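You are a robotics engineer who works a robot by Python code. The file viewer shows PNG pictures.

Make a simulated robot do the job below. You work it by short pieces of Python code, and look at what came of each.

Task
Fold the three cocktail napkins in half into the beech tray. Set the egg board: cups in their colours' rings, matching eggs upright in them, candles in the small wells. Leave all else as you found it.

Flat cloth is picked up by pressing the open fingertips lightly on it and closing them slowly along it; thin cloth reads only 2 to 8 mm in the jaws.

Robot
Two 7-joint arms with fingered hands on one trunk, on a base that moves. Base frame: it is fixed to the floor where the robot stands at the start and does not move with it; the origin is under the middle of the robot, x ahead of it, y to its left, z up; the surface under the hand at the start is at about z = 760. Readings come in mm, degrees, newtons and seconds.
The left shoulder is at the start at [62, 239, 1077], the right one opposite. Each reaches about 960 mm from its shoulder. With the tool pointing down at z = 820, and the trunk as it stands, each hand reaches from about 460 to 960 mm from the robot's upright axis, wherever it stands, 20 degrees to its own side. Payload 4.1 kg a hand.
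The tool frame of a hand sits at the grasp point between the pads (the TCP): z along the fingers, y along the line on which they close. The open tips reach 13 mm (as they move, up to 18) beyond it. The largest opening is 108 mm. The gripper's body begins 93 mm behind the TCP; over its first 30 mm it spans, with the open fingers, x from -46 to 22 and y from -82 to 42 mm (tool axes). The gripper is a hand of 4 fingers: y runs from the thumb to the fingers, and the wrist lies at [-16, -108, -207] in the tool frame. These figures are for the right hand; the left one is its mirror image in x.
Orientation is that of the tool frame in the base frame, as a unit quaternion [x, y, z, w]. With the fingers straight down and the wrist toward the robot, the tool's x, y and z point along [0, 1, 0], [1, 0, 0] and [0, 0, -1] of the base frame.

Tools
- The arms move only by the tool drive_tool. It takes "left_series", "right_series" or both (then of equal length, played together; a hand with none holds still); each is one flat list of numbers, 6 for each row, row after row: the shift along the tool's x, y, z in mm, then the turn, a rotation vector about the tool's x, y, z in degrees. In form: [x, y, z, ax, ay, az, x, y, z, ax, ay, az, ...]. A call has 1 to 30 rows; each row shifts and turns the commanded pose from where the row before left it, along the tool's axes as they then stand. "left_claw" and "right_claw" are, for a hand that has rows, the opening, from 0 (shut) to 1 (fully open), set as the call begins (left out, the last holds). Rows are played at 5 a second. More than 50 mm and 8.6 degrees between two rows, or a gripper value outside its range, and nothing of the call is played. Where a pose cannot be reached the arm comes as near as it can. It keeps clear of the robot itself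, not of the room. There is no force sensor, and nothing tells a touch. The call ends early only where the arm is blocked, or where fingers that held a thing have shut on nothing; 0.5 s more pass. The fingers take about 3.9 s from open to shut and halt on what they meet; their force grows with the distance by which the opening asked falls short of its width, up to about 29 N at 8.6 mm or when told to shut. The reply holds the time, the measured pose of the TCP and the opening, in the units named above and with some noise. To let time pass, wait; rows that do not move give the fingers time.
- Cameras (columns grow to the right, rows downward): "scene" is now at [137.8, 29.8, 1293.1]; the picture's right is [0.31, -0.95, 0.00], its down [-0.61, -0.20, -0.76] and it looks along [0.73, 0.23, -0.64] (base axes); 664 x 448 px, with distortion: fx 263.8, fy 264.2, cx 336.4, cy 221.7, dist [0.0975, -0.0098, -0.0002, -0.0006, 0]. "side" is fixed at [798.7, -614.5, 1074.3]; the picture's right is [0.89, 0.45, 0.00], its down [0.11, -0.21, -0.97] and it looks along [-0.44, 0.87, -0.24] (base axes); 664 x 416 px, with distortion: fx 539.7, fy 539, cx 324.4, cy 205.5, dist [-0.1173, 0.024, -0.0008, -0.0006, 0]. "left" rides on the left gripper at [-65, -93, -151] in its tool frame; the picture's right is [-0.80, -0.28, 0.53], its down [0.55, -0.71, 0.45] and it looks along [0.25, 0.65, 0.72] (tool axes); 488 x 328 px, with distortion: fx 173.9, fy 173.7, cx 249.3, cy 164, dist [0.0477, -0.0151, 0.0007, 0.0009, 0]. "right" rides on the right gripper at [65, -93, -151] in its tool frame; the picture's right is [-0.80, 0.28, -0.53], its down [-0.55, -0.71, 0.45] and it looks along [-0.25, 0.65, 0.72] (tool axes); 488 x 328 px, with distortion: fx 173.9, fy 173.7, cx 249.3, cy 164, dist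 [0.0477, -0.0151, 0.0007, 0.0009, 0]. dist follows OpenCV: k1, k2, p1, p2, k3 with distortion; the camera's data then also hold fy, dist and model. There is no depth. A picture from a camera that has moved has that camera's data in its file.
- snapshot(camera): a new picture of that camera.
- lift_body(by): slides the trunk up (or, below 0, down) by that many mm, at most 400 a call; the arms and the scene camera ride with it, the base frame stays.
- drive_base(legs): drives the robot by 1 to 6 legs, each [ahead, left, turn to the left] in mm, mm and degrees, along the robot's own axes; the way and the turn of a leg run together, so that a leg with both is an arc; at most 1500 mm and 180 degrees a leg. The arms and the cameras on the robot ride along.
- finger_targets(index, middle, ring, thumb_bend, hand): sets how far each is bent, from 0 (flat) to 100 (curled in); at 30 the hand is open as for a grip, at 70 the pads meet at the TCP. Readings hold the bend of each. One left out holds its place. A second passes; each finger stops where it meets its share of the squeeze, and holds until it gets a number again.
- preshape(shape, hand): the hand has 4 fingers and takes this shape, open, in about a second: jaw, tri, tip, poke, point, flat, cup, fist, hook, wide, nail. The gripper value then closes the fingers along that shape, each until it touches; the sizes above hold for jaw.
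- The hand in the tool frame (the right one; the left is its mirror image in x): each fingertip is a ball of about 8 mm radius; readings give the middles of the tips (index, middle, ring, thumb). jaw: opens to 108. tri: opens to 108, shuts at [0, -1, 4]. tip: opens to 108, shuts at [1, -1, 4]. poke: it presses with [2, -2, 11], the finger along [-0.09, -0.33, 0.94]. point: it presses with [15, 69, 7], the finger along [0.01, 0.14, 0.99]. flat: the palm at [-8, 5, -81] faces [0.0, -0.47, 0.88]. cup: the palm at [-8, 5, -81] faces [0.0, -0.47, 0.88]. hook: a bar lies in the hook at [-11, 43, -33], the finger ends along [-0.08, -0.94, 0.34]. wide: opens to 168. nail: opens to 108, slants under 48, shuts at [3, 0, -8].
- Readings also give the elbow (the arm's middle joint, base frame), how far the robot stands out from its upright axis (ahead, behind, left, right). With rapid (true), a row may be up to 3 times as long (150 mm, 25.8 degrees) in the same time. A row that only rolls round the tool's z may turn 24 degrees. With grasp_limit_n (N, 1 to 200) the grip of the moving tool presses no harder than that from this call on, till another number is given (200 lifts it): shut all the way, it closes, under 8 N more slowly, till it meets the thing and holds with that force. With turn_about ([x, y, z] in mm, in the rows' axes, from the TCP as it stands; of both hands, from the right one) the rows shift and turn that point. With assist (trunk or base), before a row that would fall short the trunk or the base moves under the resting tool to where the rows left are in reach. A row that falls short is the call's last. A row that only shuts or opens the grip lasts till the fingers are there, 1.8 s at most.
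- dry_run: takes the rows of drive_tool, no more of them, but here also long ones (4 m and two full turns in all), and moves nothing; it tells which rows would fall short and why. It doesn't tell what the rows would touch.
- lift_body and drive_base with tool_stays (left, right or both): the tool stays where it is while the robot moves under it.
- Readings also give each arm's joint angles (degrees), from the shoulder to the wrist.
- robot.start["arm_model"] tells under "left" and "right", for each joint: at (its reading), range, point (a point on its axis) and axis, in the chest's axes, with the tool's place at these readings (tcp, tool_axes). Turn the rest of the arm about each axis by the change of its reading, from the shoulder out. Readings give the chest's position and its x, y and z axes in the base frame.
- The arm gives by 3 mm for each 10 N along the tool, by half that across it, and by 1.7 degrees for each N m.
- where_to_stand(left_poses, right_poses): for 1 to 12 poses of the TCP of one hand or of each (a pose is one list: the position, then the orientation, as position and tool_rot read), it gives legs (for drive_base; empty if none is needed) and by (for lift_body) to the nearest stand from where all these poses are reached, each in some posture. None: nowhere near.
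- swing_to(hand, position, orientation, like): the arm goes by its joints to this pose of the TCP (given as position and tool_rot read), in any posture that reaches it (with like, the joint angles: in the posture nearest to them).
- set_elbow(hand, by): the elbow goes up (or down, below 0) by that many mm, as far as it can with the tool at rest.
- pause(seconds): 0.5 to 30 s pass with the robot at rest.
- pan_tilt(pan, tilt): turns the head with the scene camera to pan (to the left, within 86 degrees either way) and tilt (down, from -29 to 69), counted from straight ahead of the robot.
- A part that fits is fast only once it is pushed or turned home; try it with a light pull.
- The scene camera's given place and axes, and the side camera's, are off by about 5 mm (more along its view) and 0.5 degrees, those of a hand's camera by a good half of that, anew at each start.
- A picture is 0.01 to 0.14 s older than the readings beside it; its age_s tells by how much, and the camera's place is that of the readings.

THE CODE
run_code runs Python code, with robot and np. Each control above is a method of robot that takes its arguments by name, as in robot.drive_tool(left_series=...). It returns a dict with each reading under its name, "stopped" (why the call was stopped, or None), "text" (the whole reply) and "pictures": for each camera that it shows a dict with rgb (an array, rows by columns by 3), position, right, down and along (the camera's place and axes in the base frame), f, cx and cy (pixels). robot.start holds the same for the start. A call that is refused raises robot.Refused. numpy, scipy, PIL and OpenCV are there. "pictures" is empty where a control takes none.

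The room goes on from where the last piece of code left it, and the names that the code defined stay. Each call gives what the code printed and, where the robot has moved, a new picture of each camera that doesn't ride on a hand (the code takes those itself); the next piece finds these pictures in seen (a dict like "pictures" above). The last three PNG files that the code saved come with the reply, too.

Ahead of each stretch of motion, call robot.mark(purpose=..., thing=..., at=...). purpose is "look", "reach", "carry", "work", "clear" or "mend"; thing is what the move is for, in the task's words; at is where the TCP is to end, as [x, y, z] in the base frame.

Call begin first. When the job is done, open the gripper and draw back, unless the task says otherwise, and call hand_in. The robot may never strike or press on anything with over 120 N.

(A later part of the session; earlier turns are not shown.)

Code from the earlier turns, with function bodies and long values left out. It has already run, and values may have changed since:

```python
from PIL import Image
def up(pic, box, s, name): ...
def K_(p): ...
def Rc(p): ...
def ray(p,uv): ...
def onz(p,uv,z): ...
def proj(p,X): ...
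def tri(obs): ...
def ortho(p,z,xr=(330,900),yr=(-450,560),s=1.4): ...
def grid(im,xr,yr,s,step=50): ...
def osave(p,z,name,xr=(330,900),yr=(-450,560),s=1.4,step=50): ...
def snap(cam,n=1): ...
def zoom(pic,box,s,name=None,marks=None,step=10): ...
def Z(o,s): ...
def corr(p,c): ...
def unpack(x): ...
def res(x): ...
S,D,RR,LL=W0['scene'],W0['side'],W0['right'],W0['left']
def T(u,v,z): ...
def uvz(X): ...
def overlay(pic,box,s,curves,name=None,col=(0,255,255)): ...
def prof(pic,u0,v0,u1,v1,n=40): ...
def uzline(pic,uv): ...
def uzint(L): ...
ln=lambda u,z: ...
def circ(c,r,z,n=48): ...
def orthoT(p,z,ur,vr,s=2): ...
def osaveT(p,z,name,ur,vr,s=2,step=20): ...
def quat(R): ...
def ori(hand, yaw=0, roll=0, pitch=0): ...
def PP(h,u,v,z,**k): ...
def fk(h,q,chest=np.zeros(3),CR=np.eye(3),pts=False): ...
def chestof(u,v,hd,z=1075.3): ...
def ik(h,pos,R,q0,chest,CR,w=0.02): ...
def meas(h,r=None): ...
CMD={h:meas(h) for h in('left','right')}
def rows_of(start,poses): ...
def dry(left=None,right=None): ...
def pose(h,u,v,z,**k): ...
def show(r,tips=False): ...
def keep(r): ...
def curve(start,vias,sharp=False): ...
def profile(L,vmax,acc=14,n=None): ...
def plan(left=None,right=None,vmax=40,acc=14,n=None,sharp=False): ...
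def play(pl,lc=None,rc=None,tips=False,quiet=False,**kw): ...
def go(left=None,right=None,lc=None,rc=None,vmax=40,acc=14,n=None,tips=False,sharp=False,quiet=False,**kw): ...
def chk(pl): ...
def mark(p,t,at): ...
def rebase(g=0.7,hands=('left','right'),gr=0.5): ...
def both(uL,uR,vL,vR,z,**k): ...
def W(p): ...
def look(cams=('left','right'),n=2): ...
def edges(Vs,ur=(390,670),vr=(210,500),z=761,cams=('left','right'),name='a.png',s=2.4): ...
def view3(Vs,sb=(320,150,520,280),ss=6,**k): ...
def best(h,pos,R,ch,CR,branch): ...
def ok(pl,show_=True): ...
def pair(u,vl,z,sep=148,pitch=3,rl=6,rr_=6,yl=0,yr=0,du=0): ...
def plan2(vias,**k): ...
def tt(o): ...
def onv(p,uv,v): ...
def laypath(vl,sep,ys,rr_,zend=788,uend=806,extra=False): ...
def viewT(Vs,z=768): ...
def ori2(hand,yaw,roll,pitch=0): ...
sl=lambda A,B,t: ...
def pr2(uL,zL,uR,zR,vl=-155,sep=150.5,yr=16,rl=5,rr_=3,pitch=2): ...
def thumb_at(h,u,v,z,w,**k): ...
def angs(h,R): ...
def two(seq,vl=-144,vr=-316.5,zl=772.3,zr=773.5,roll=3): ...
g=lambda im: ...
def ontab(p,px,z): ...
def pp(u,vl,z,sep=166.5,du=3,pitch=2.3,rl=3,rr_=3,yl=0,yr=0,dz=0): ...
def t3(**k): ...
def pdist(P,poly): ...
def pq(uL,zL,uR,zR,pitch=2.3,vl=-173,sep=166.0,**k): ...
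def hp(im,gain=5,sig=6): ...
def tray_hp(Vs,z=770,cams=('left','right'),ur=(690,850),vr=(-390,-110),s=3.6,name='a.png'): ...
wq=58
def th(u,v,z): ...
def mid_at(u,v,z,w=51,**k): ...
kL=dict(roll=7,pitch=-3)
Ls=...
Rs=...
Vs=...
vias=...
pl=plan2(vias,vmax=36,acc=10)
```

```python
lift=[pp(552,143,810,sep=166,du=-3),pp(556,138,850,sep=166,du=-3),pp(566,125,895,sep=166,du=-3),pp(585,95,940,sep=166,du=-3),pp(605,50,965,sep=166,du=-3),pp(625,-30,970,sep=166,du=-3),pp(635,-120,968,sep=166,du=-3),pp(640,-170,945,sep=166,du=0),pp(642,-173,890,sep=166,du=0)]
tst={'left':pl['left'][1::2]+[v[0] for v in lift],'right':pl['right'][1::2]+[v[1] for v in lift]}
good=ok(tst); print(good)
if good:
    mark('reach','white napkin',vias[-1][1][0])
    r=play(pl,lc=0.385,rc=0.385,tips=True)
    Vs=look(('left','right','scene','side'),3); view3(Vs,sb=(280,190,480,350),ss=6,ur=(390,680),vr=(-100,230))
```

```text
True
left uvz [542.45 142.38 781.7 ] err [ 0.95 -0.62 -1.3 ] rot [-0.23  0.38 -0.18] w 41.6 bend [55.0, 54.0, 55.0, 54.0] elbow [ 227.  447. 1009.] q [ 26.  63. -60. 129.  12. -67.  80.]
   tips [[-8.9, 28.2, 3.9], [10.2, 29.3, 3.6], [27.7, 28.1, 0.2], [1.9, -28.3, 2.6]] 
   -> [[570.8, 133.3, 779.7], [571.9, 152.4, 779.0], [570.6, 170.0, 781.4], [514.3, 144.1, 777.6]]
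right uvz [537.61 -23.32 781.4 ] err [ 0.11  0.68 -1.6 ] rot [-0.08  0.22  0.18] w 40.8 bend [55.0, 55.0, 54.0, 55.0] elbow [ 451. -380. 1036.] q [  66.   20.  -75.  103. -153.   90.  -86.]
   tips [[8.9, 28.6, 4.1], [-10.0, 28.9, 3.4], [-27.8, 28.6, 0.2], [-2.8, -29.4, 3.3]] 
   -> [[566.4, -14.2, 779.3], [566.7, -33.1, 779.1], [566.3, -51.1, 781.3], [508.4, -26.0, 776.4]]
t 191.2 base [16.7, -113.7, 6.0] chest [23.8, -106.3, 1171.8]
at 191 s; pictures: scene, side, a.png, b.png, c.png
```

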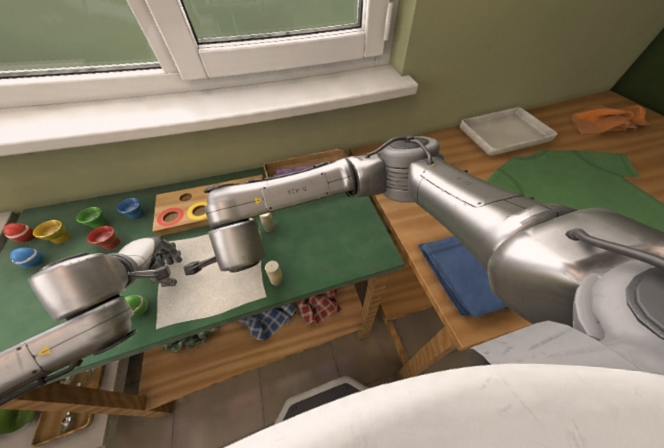

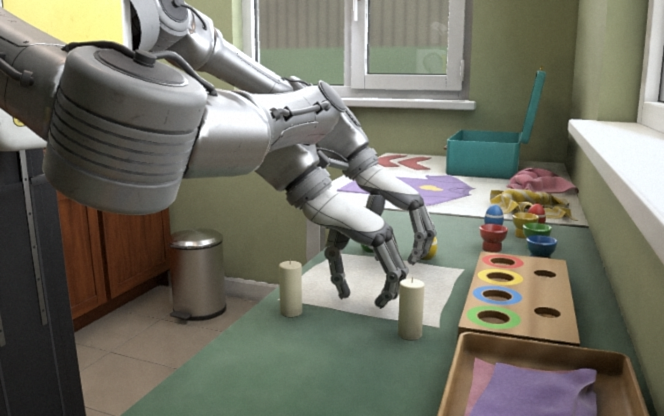

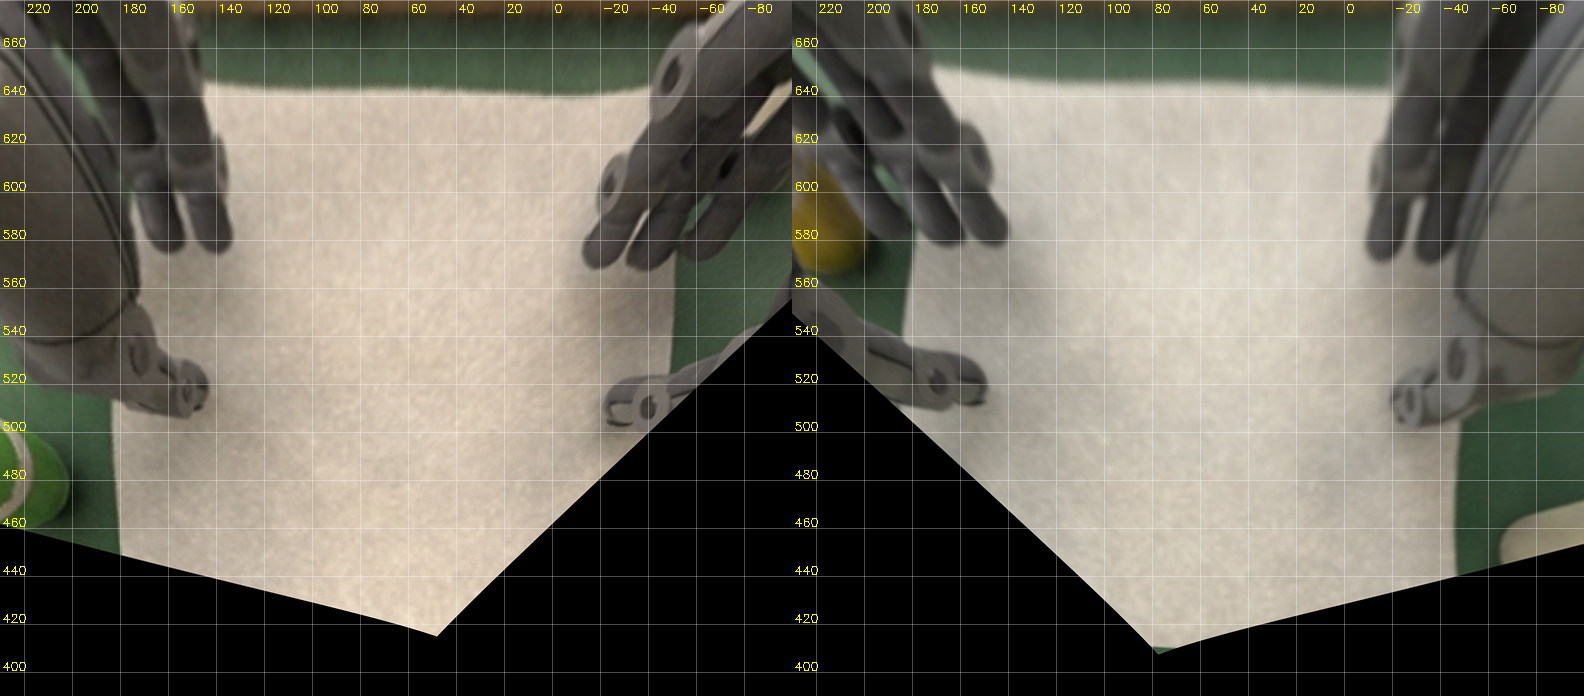

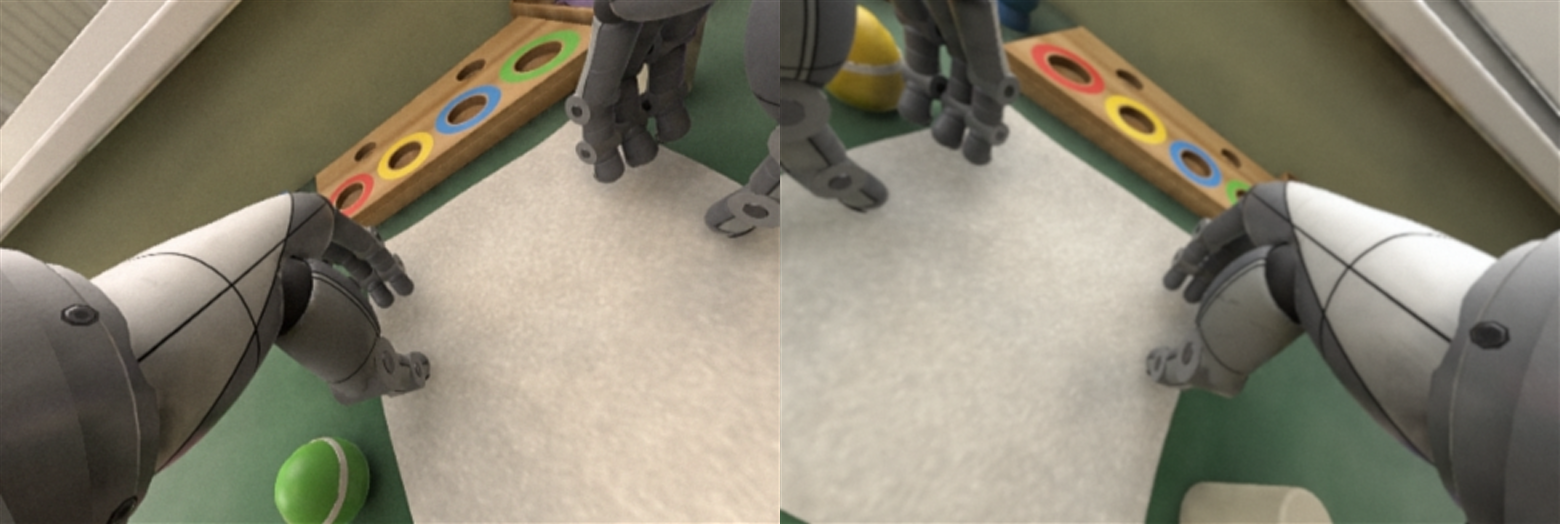

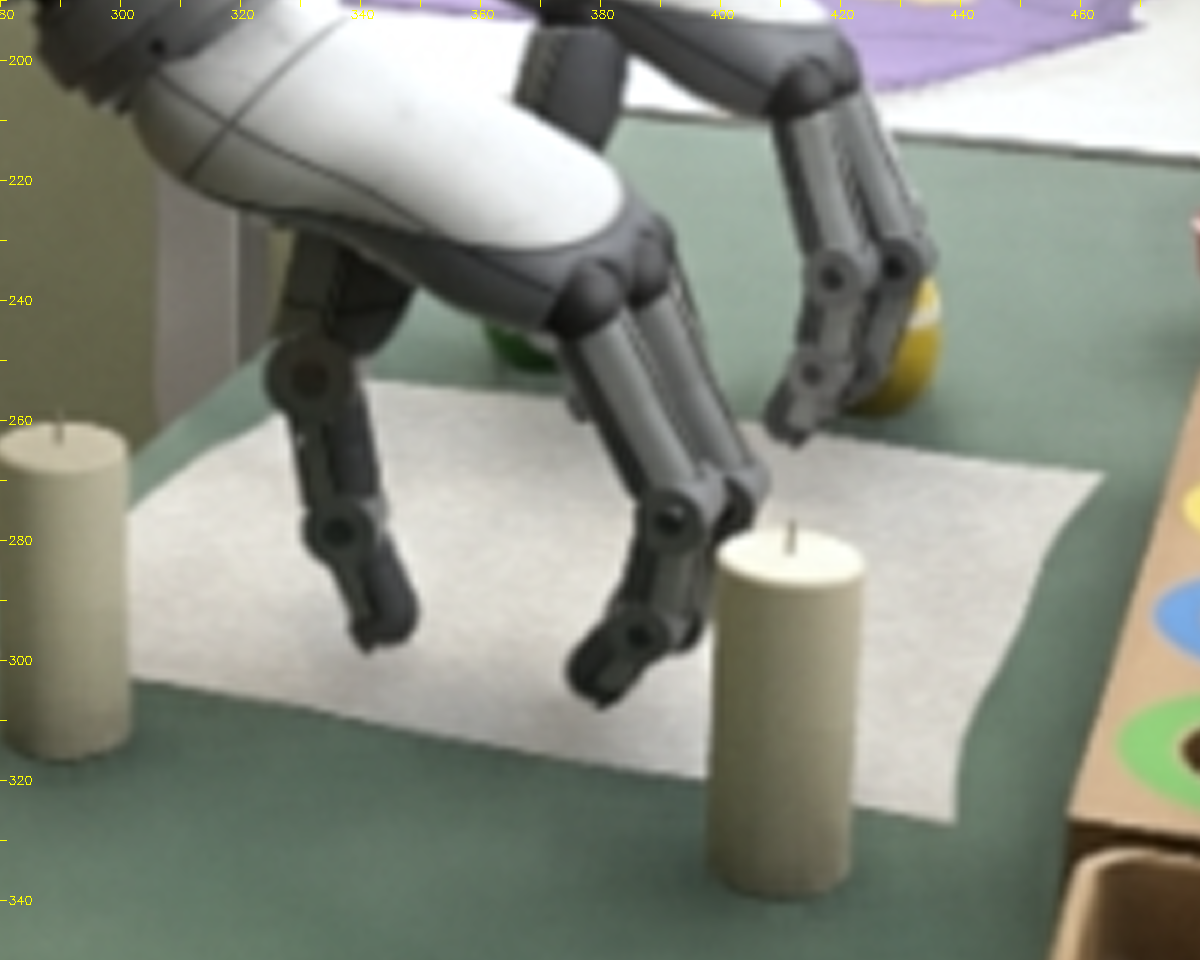

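```python
pl=plan([pose('left',541.3,143,773.9,roll=3,pitch=3.5)],[pose('right',538.3,-24.3,774.2,roll=3,pitch=3.2)],n=5)
if ok(pl):
    mark('reach','white napkin',pl['right'][-1][0])
    r=play(pl,tips=True)
    Vs=look(('left','right','scene','side'),3); view3(Vs,sb=(310,220,460,330),ss=8,ur=(390,680),vr=(-100,230))
```

```text
left uvz [542.31 142.9  773.9 ] err [ 1.01 -0.1   0.  ] rot [-0.42  0.1  -0.18] w 41.6 bend [55.0, 54.0, 55.0, 54.0] elbow [ 223.  445. 1004.] q [ 25.  62. -60. 128.  11. -66.  80.]
   tips [[-8.9, 28.2, 3.9], [10.2, 29.3, 3.6], [27.7, 28.1, 0.2], [1.6, -28.3, 2.6]] 
   -> [[570.7, 133.8, 772.2], [571.8, 152.9, 771.4], [570.5, 170.5, 773.7], [514.2, 144.3, 769.5]]
right uvz [538.21 -23.29 774.9 ] err [-0.09  1.01  0.7 ] rot [-0.16  0.2   0.17] w 40.8 bend [55.0, 55.0, 54.0, 55.0] elbow [ 450. -380. 1033.] q [  65.   20.  -75.  102. -154.   89.  -86.]
   tips [[8.9, 28.6, 4.1], [-10.0, 28.9, 3.4], [-27.8, 28.6, 0.2], [-2.8, -29.4, 3.3]] 
   -> [[567.0, -14.2, 772.7], [567.3, -33.1, 772.5], [566.9, -51.0, 774.8], [509.0, -25.9, 769.9]]
t 192.4 base [16.7, -113.7, 6.0] chest [23.1, -106.4, 1171.9]
at 192 s; pictures: scene, side, a.png, b.png, c.png
```

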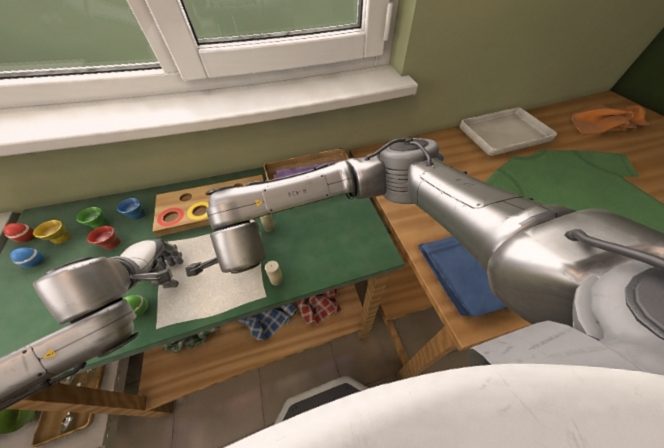

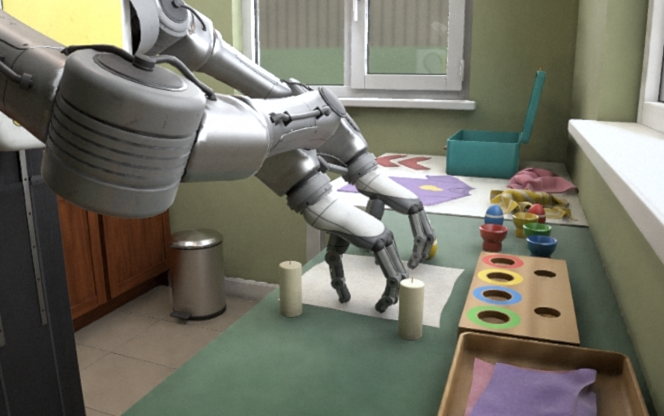

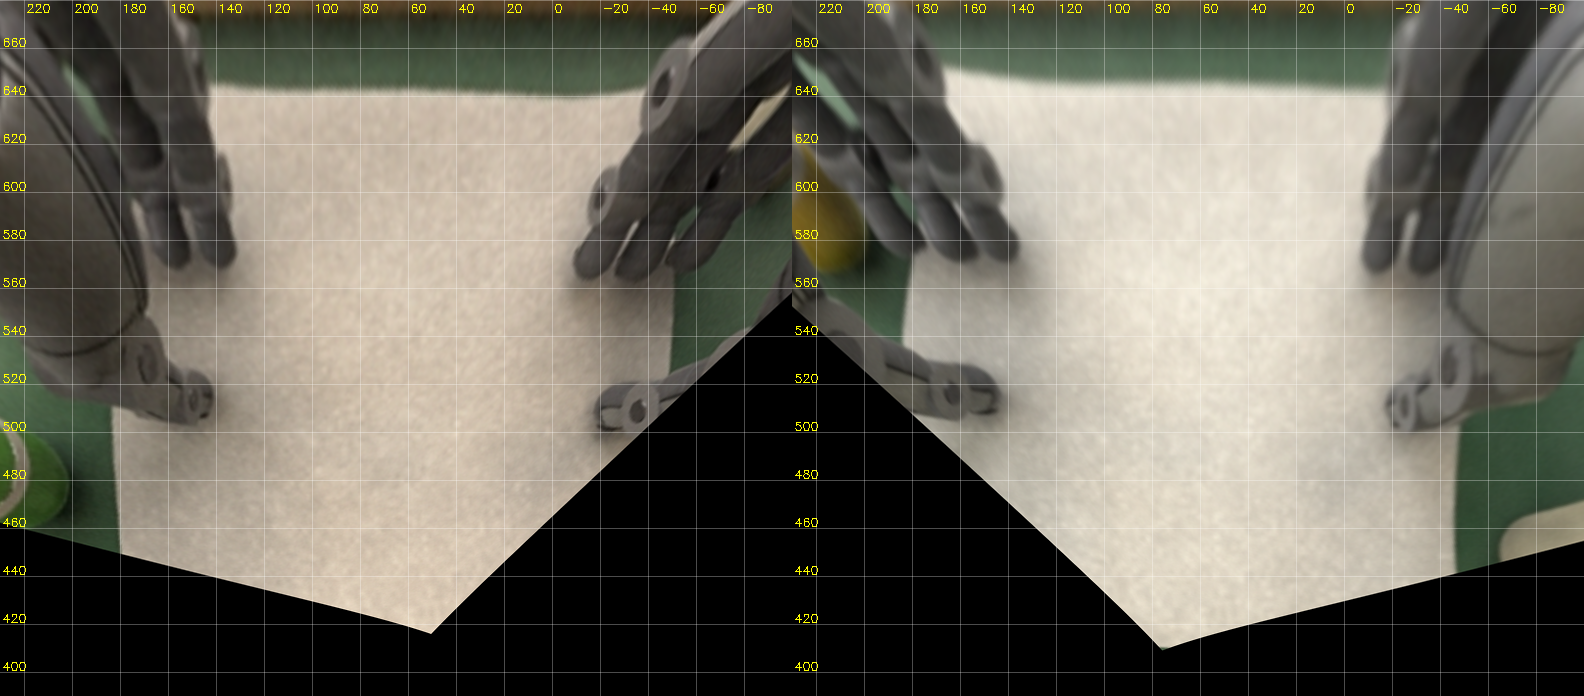

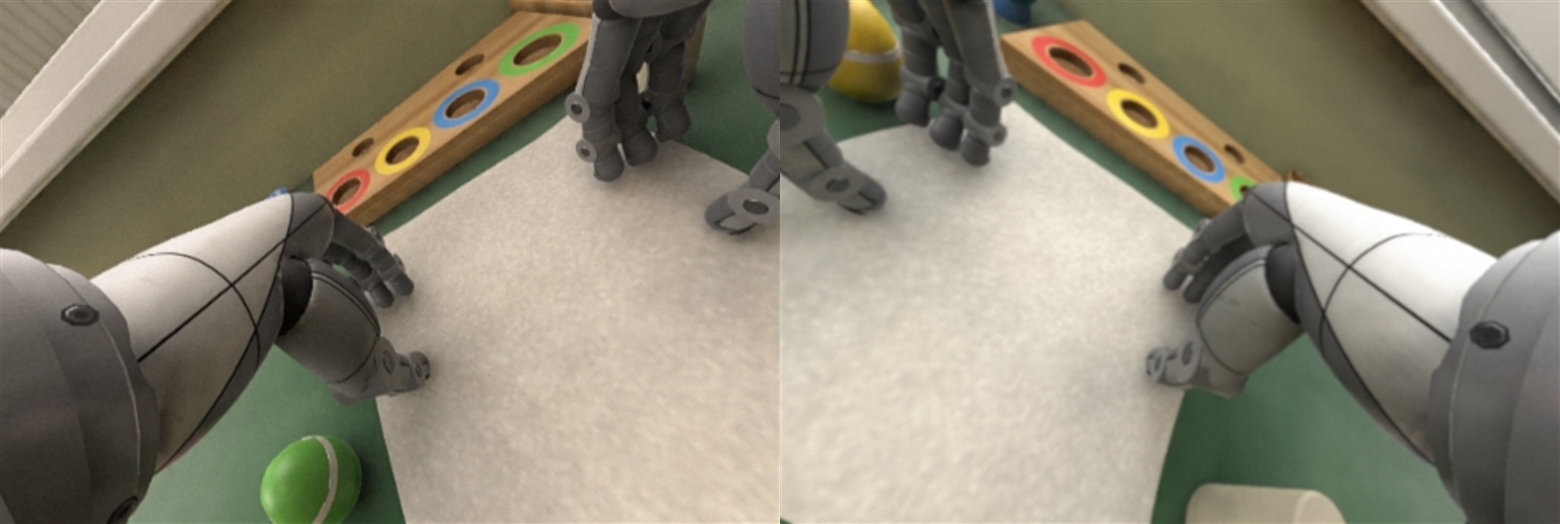

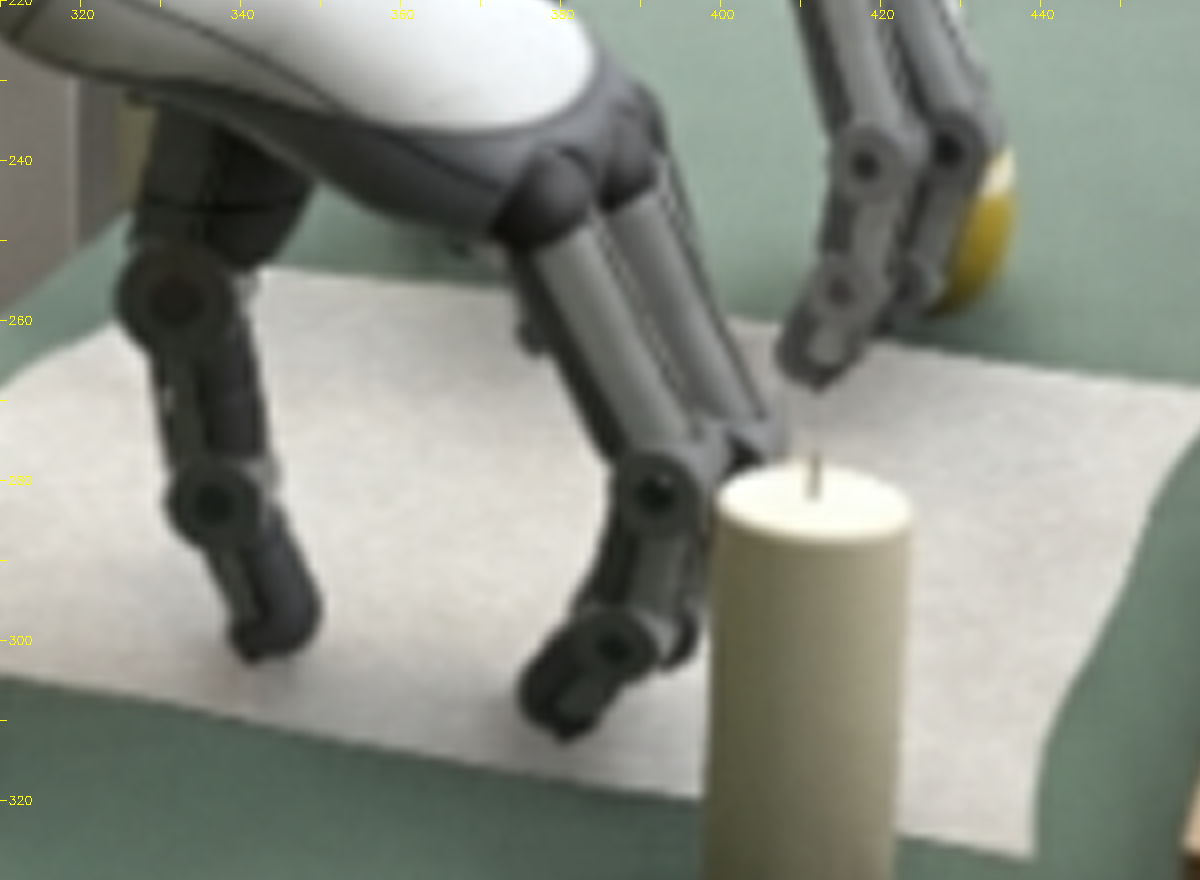

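```python
fr=[0.08,0.3,0.6,0.88,1.0]
pl={'left':[pose('left',541.3+11*f,143,773.5,roll=3,pitch=3.5) for f in fr],
    'right':[pose('right',538.3+11*f,-24.3,774.3,roll=3,pitch=3.2) for f in fr]}
if ok(pl):
    mark('work','white napkin: pinch its midline',pl['right'][-1][0])
    r=play(pl,tips=True)
    Vs=look(('left','right','scene','side'),4); view3(Vs,sb=(310,220,460,330),ss=8,ur=(390,680),vr=(-100,230))
```

```text
left uvz [552.85 142.79 773.7 ] err [ 0.55 -0.21  0.2 ] rot [-0.24  0.42 -0.19] w 42.8 bend [55.0, 54.0, 55.0, 53.0] elbow [ 230.  442. 1004.] q [ 26.  62. -60. 126.  12. -66.  79.]
   tips [[-8.9, 28.2, 3.9], [10.2, 29.3, 3.6], [27.7, 28.1, 0.2], [2.0, -29.3, 3.4]] 
   -> [[581.2, 133.7, 771.8], [582.3, 152.8, 771.1], [581.0, 170.4, 773.4], [523.8, 144.6, 768.6]]
right uvz [549.09 -23.12 774.2 ] err [-0.21  1.18 -0.1 ] rot [-0.07  0.28  0.17] w 42.8 bend [55.0, 55.0, 54.0, 53.0] elbow [ 451. -380. 1036.] q [  65.   20.  -75.  100. -153.   87.  -87.]
   tips [[8.9, 28.6, 4.1], [-10.0, 28.9, 3.4], [-27.8, 28.6, 0.2], [-2.8, -29.4, 3.3]] 
   -> [[577.8, -14.0, 772.0], [578.2, -32.9, 771.8], [577.7, -50.9, 774.0], [519.9, -25.8, 769.3]]
t 193.9 base [16.7, -113.7, 6.0] chest [22.9, -106.4, 1171.7]
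at 194 s; pictures: scene, side, a.png, b.png, c.png
```

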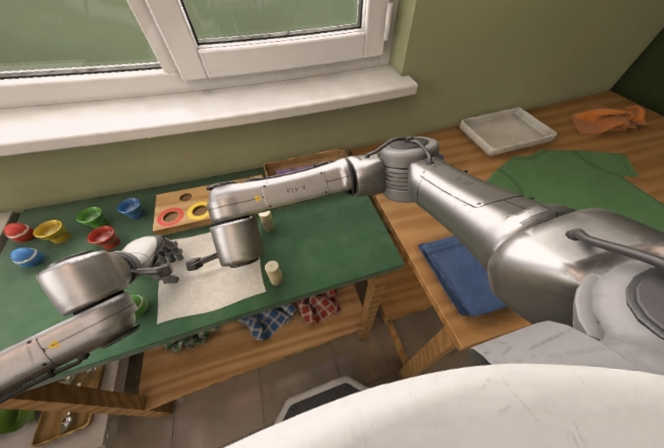

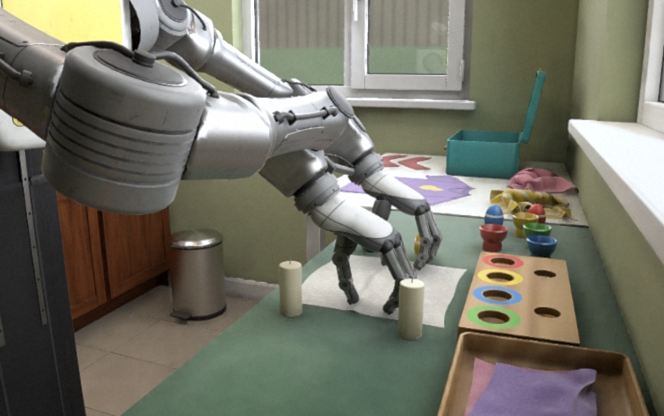

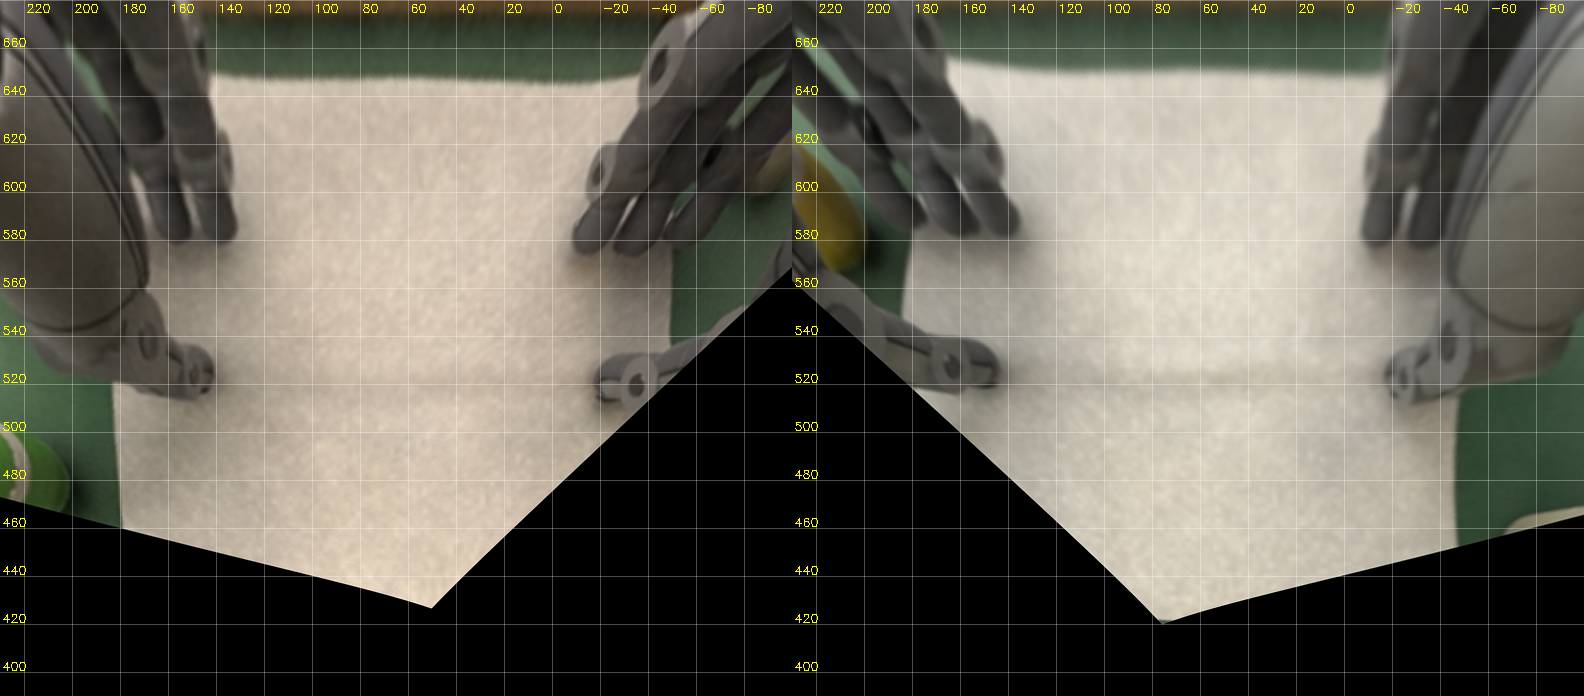

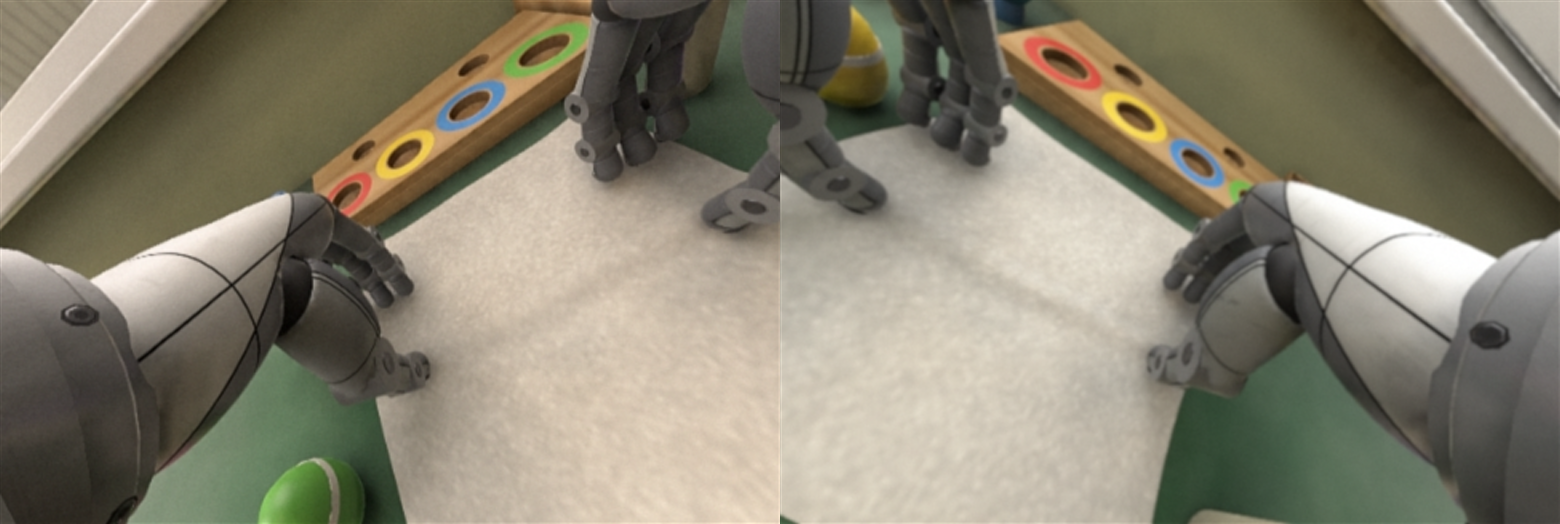

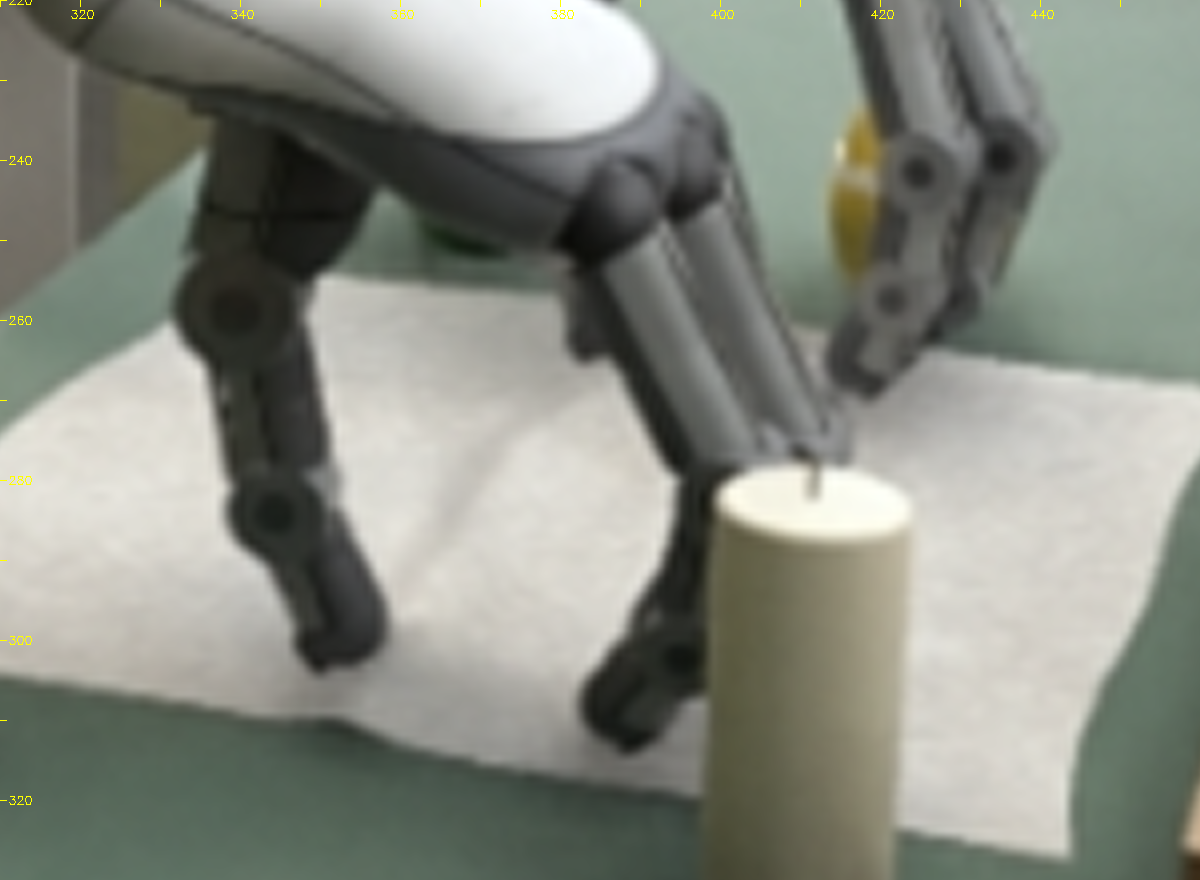

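```python
fr=[0.1,0.45,0.8,1.0]; fz=[0.0,0.2,0.65,1.0]
pl={'left':[pose('left',552.3+4*f,143,773.5-1.5*z,roll=3,pitch=3.5-2.5*z) for f,z in zip(fr,fz)],
    'right':[pose('right',549.3+4*f,-24.3,774.3-1.6*z,roll=3,pitch=3.2-2.4*z) for f,z in zip(fr,fz)]}
if ok(pl):
    mark('work','white napkin: pinch its midline',pl['right'][-1][0])
    r=play(pl,lc=0.465,rc=0.465,tips=True)
    n=16; fr=[min(1,(i+1)/13) for i in range(n)]
    pl={'left':[pose('left',556.3+2*f,143,771.9-0.6*f,roll=3,pitch=1.0+1.4*f) for f in fr],
        'right':[pose('right',553.3+2*f,-24.3,772.6-0.6*f,roll=3,pitch=0.8+1.4*f) for f in fr]}
    if not r.get('stopped') and ok(pl):
        r=play(pl,lc=0.0,rc=0.0,tips=True,grasp_limit_n=5)
    Vs=look(('left','right','scene','side'),4); view3(Vs,sb=(310,220,460,330),ss=8,ur=(390,680),vr=(-100,230))
```

```text
left uvz [557.56 142.6  772.7 ] err [ 1.26 -0.4   0.7 ] rot [0.03 0.18 0.05] w 51.2 bend [52.0, 51.0, 52.0, 51.0] elbow [ 240.  439. 1007.] q [ 28.  61. -60. 126.  16. -67.  78.]
   tips [[-8.7, 32.0, 3.7], [10.4, 31.9, 4.3], [28.7, 33.7, -0.1], [3.4, -34.7, 2.9]] 
   -> [[589.6, 133.8, 769.9], [589.5, 152.8, 768.3], [591.2, 171.3, 771.8], [522.9, 145.8, 769.1]]
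right uvz [553.31 -23.16 773.2 ] err [0.01 1.14 0.5 ] rot [-0.14 -0.32 -0.15] w 52.0 bend [52.0, 52.0, 52.0, 48.0] elbow [ 452. -380. 1037.] q [  66.   20.  -74.   98. -151.   86.  -89.]
   tips [[9.2, 31.6, 3.6], [-9.8, 32.9, 4.3], [-28.4, 32.4, 0.0], [-2.7, -34.9, 4.1]] 
   -> [[585.0, -13.9, 770.7], [586.3, -32.8, 769.1], [585.6, -51.6, 772.4], [518.5, -25.5, 768.3]]
t 195.9 base [16.7, -113.7, 6.0] chest [23.3, -106.5, 1171.8]
left uvz [559.88 142.66 772.6 ] err [ 1.58 -0.34  1.3 ] rot [-0.12  0.04 -0.14] w 1.2 bend [72.0, 72.0, 72.0, 63.0] elbow [ 237.  439. 1004.] q [ 27.  61. -60. 125.  14. -66.  78.]
   tips [[-7.9, -0.8, 3.1], [10.2, -1.9, 4.0], [28.2, 0.2, -0.2], [0.7, -16.1, 2.8]] 
   -> [[559.2, 134.6, 769.9], [558.2, 152.6, 768.0], [560.1, 170.8, 771.3], [543.9, 143.2, 769.1]]
right uvz [555.51 -23.29 772.4 ] err [0.21 1.01 0.4 ] rot [-0.2  -0.06  0.21] w 12.0 bend [69.0, 67.0, 69.0, 65.0] elbow [ 452. -380. 1037.] q [  66.   20.  -75.   98. -152.   86.  -88.]
   tips [[7.8, 11.0, 4.0], [-10.2, 11.5, 2.8], [-26.9, 8.7, 0.0], [1.5, -10.3, 1.7]] 
   -> [[566.6, -15.3, 769.2], [567.1, -33.3, 769.6], [564.3, -50.1, 771.4], [545.3, -21.7, 770.4]]
t 199.6 base [16.7, -113.7, 6.0] chest [22.8, -106.4, 1171.8]
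at 200 s; pictures: scene, side, a.png, b.png, c.png
```

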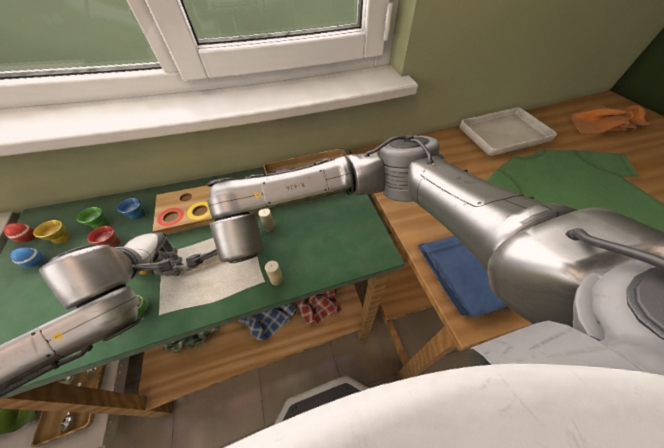

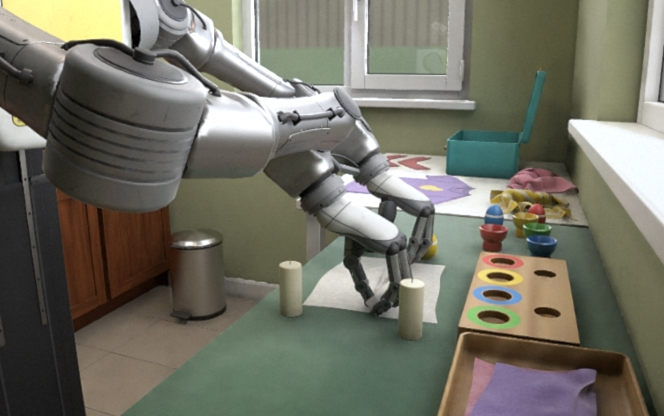

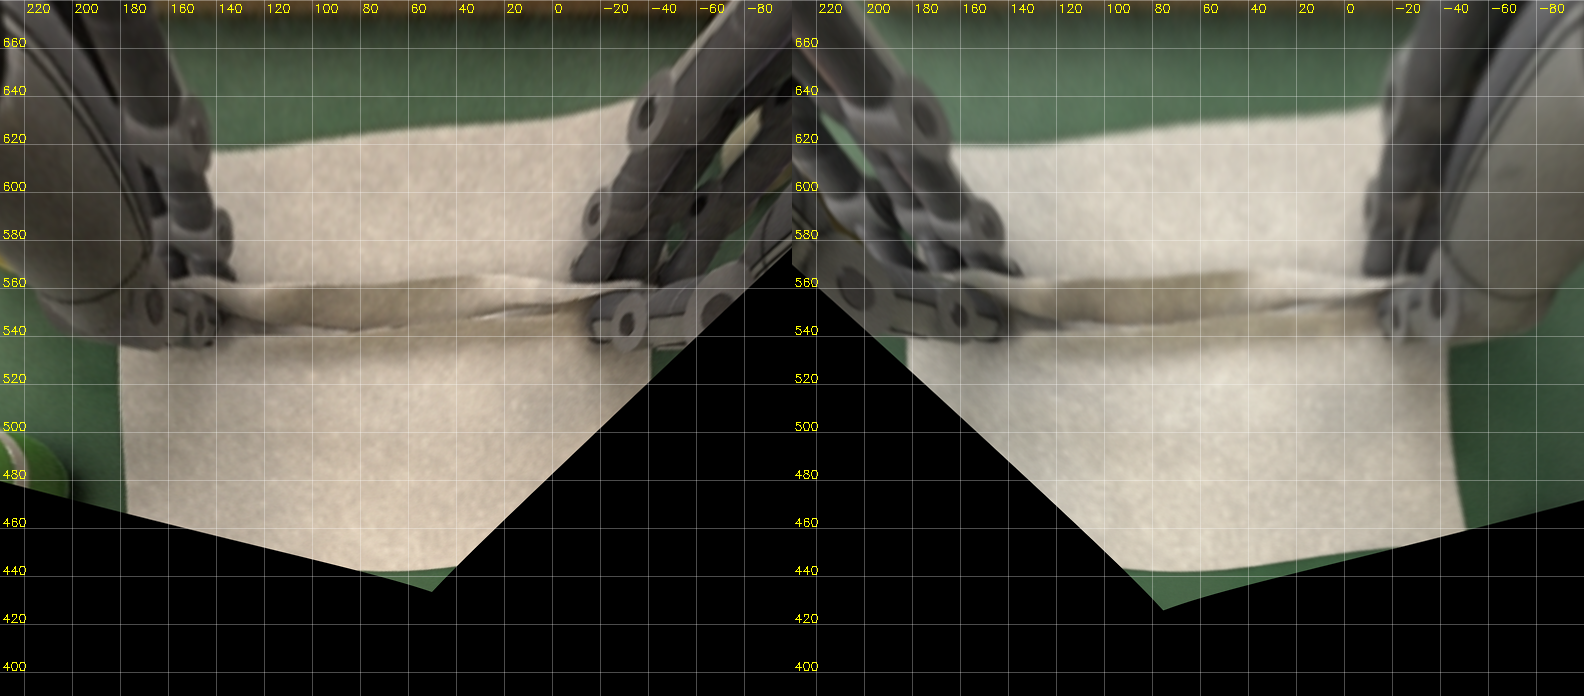

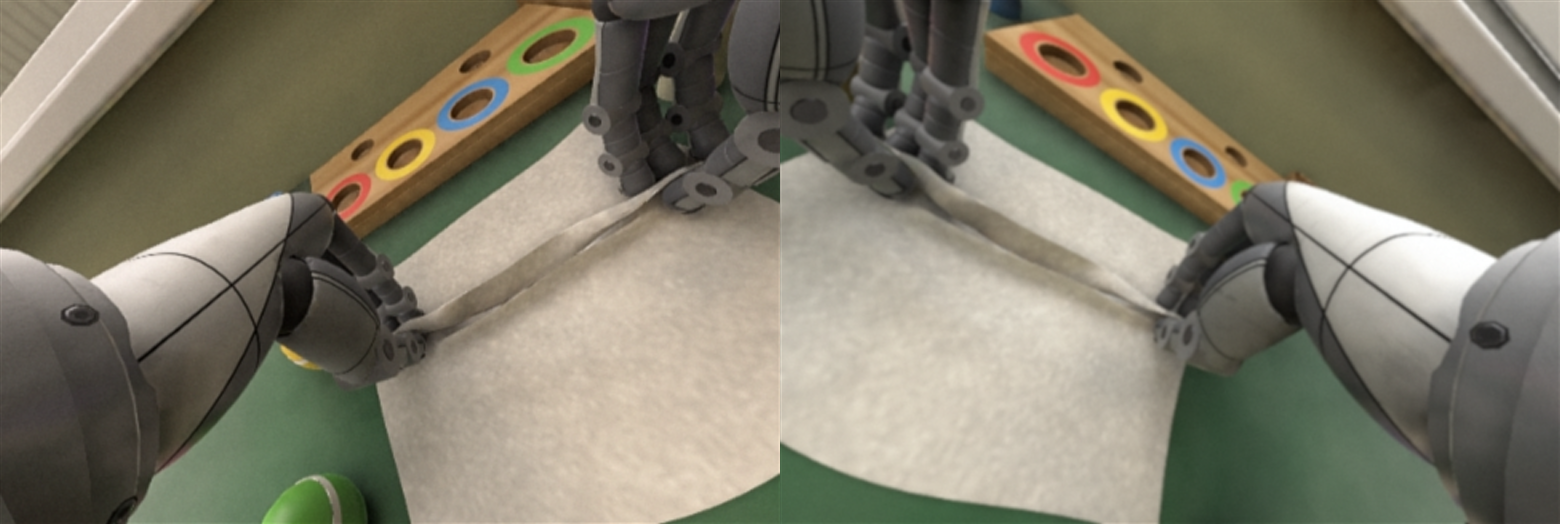

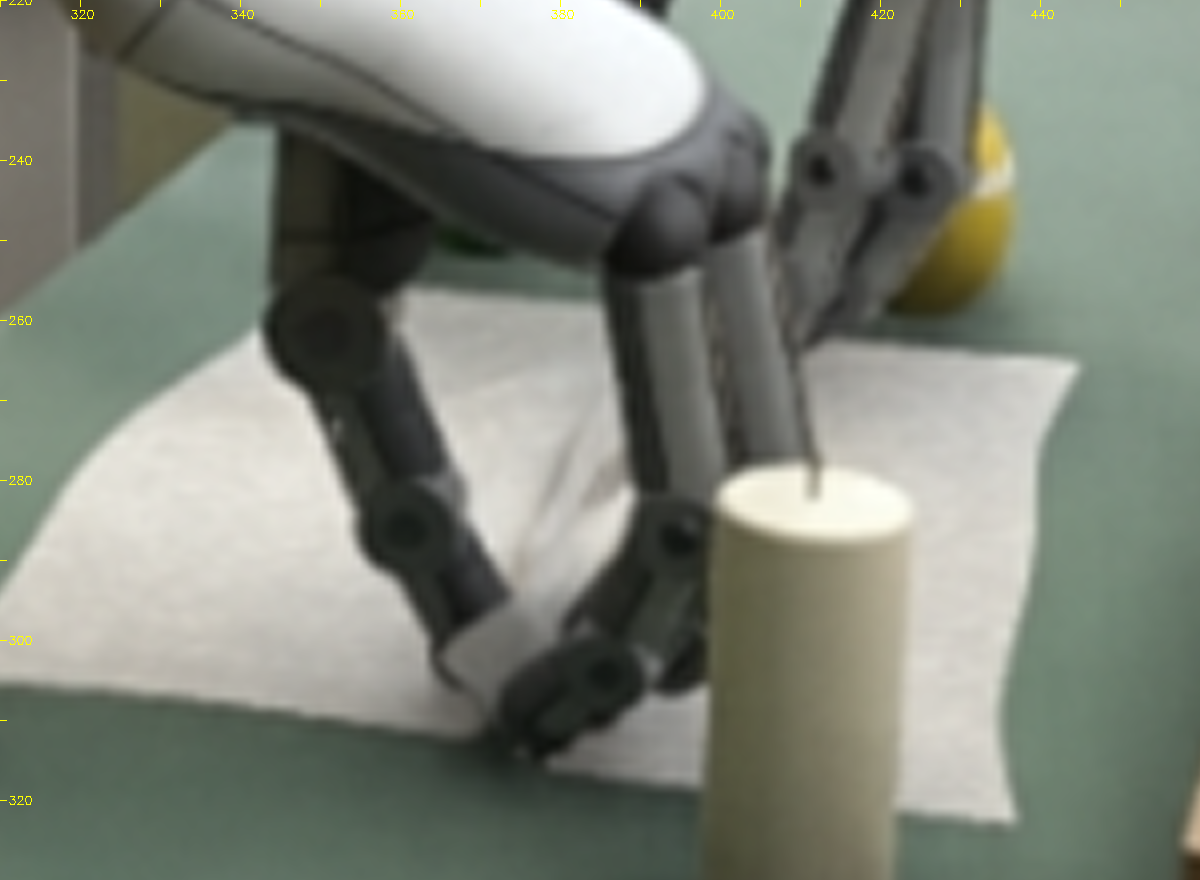

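```python
mark('carry','white cocktail napkin',T(558.3,143,806))
dzs=[0,0.3,1,2.5,5,9,14,20,26,31,34,35]
pl={'left':[],'right':[]}
for d in dzs:
    pl['left'].append((CMD['left'][0]+np.array([0,0,d]),CMD['left'][1]))
    pl['right'].append((CMD['right'][0]+np.array([0,0,d]),CMD['right'][1]))
r=play(pl,lc=0,rc=0,grasp_limit_n=10,tips=True)
Vs=look(('left','right','side'),2)
Image.fromarray(np.hstack([zoom(Vs[c],(0,0,488,328),1.6,step=0) for c in('left','right')])).save('b.png');zoom(Vs['side'],(280,120,540,290),5,'c.png')
```

```text
left uvz [560.13 143.13 805.1 ] err [ 1.83  0.13 -1.2 ] rot [-0.12  0.04 -0.14] w 1.2 bend [72.0, 72.0, 72.0, 64.0] elbow [ 244.  446. 1024.] q [ 30.  64. -59. 129.  18. -69.  79.]
   tips [[-8.1, -0.1, 2.7], [9.9, -2.3, 2.9], [28.2, 0.2, -0.2], [0.4, -13.5, 1.5]] 
   -> [[560.1, 134.9, 802.8], [558.0, 152.9, 801.6], [560.4, 171.3, 803.8], [546.7, 143.5, 803.0]]
right uvz [555.53 -23.1  805.8 ] err [ 0.23  1.2  -1.2 ] rot [-0.27  0.02  0.14] w 3.2 bend [70.0, 69.0, 71.0, 69.0] elbow [ 458. -382. 1053.] q [  68.   21.  -72.  101. -150.   89.  -89.]
   tips [[9.1, 7.7, 3.9], [-9.1, 8.8, 3.9], [-27.2, 4.2, 2.0], [1.0, -6.3, 1.8]] 
   -> [[563.3, -13.8, 802.6], [564.5, -32.0, 801.8], [559.9, -50.2, 802.7], [549.3, -22.0, 803.8]]
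t 202.6 base [16.7, -113.7, 6.0] chest [23.8, -106.1, 1171.9]
at 203 s; pictures: scene, side, b.png, c.png
```

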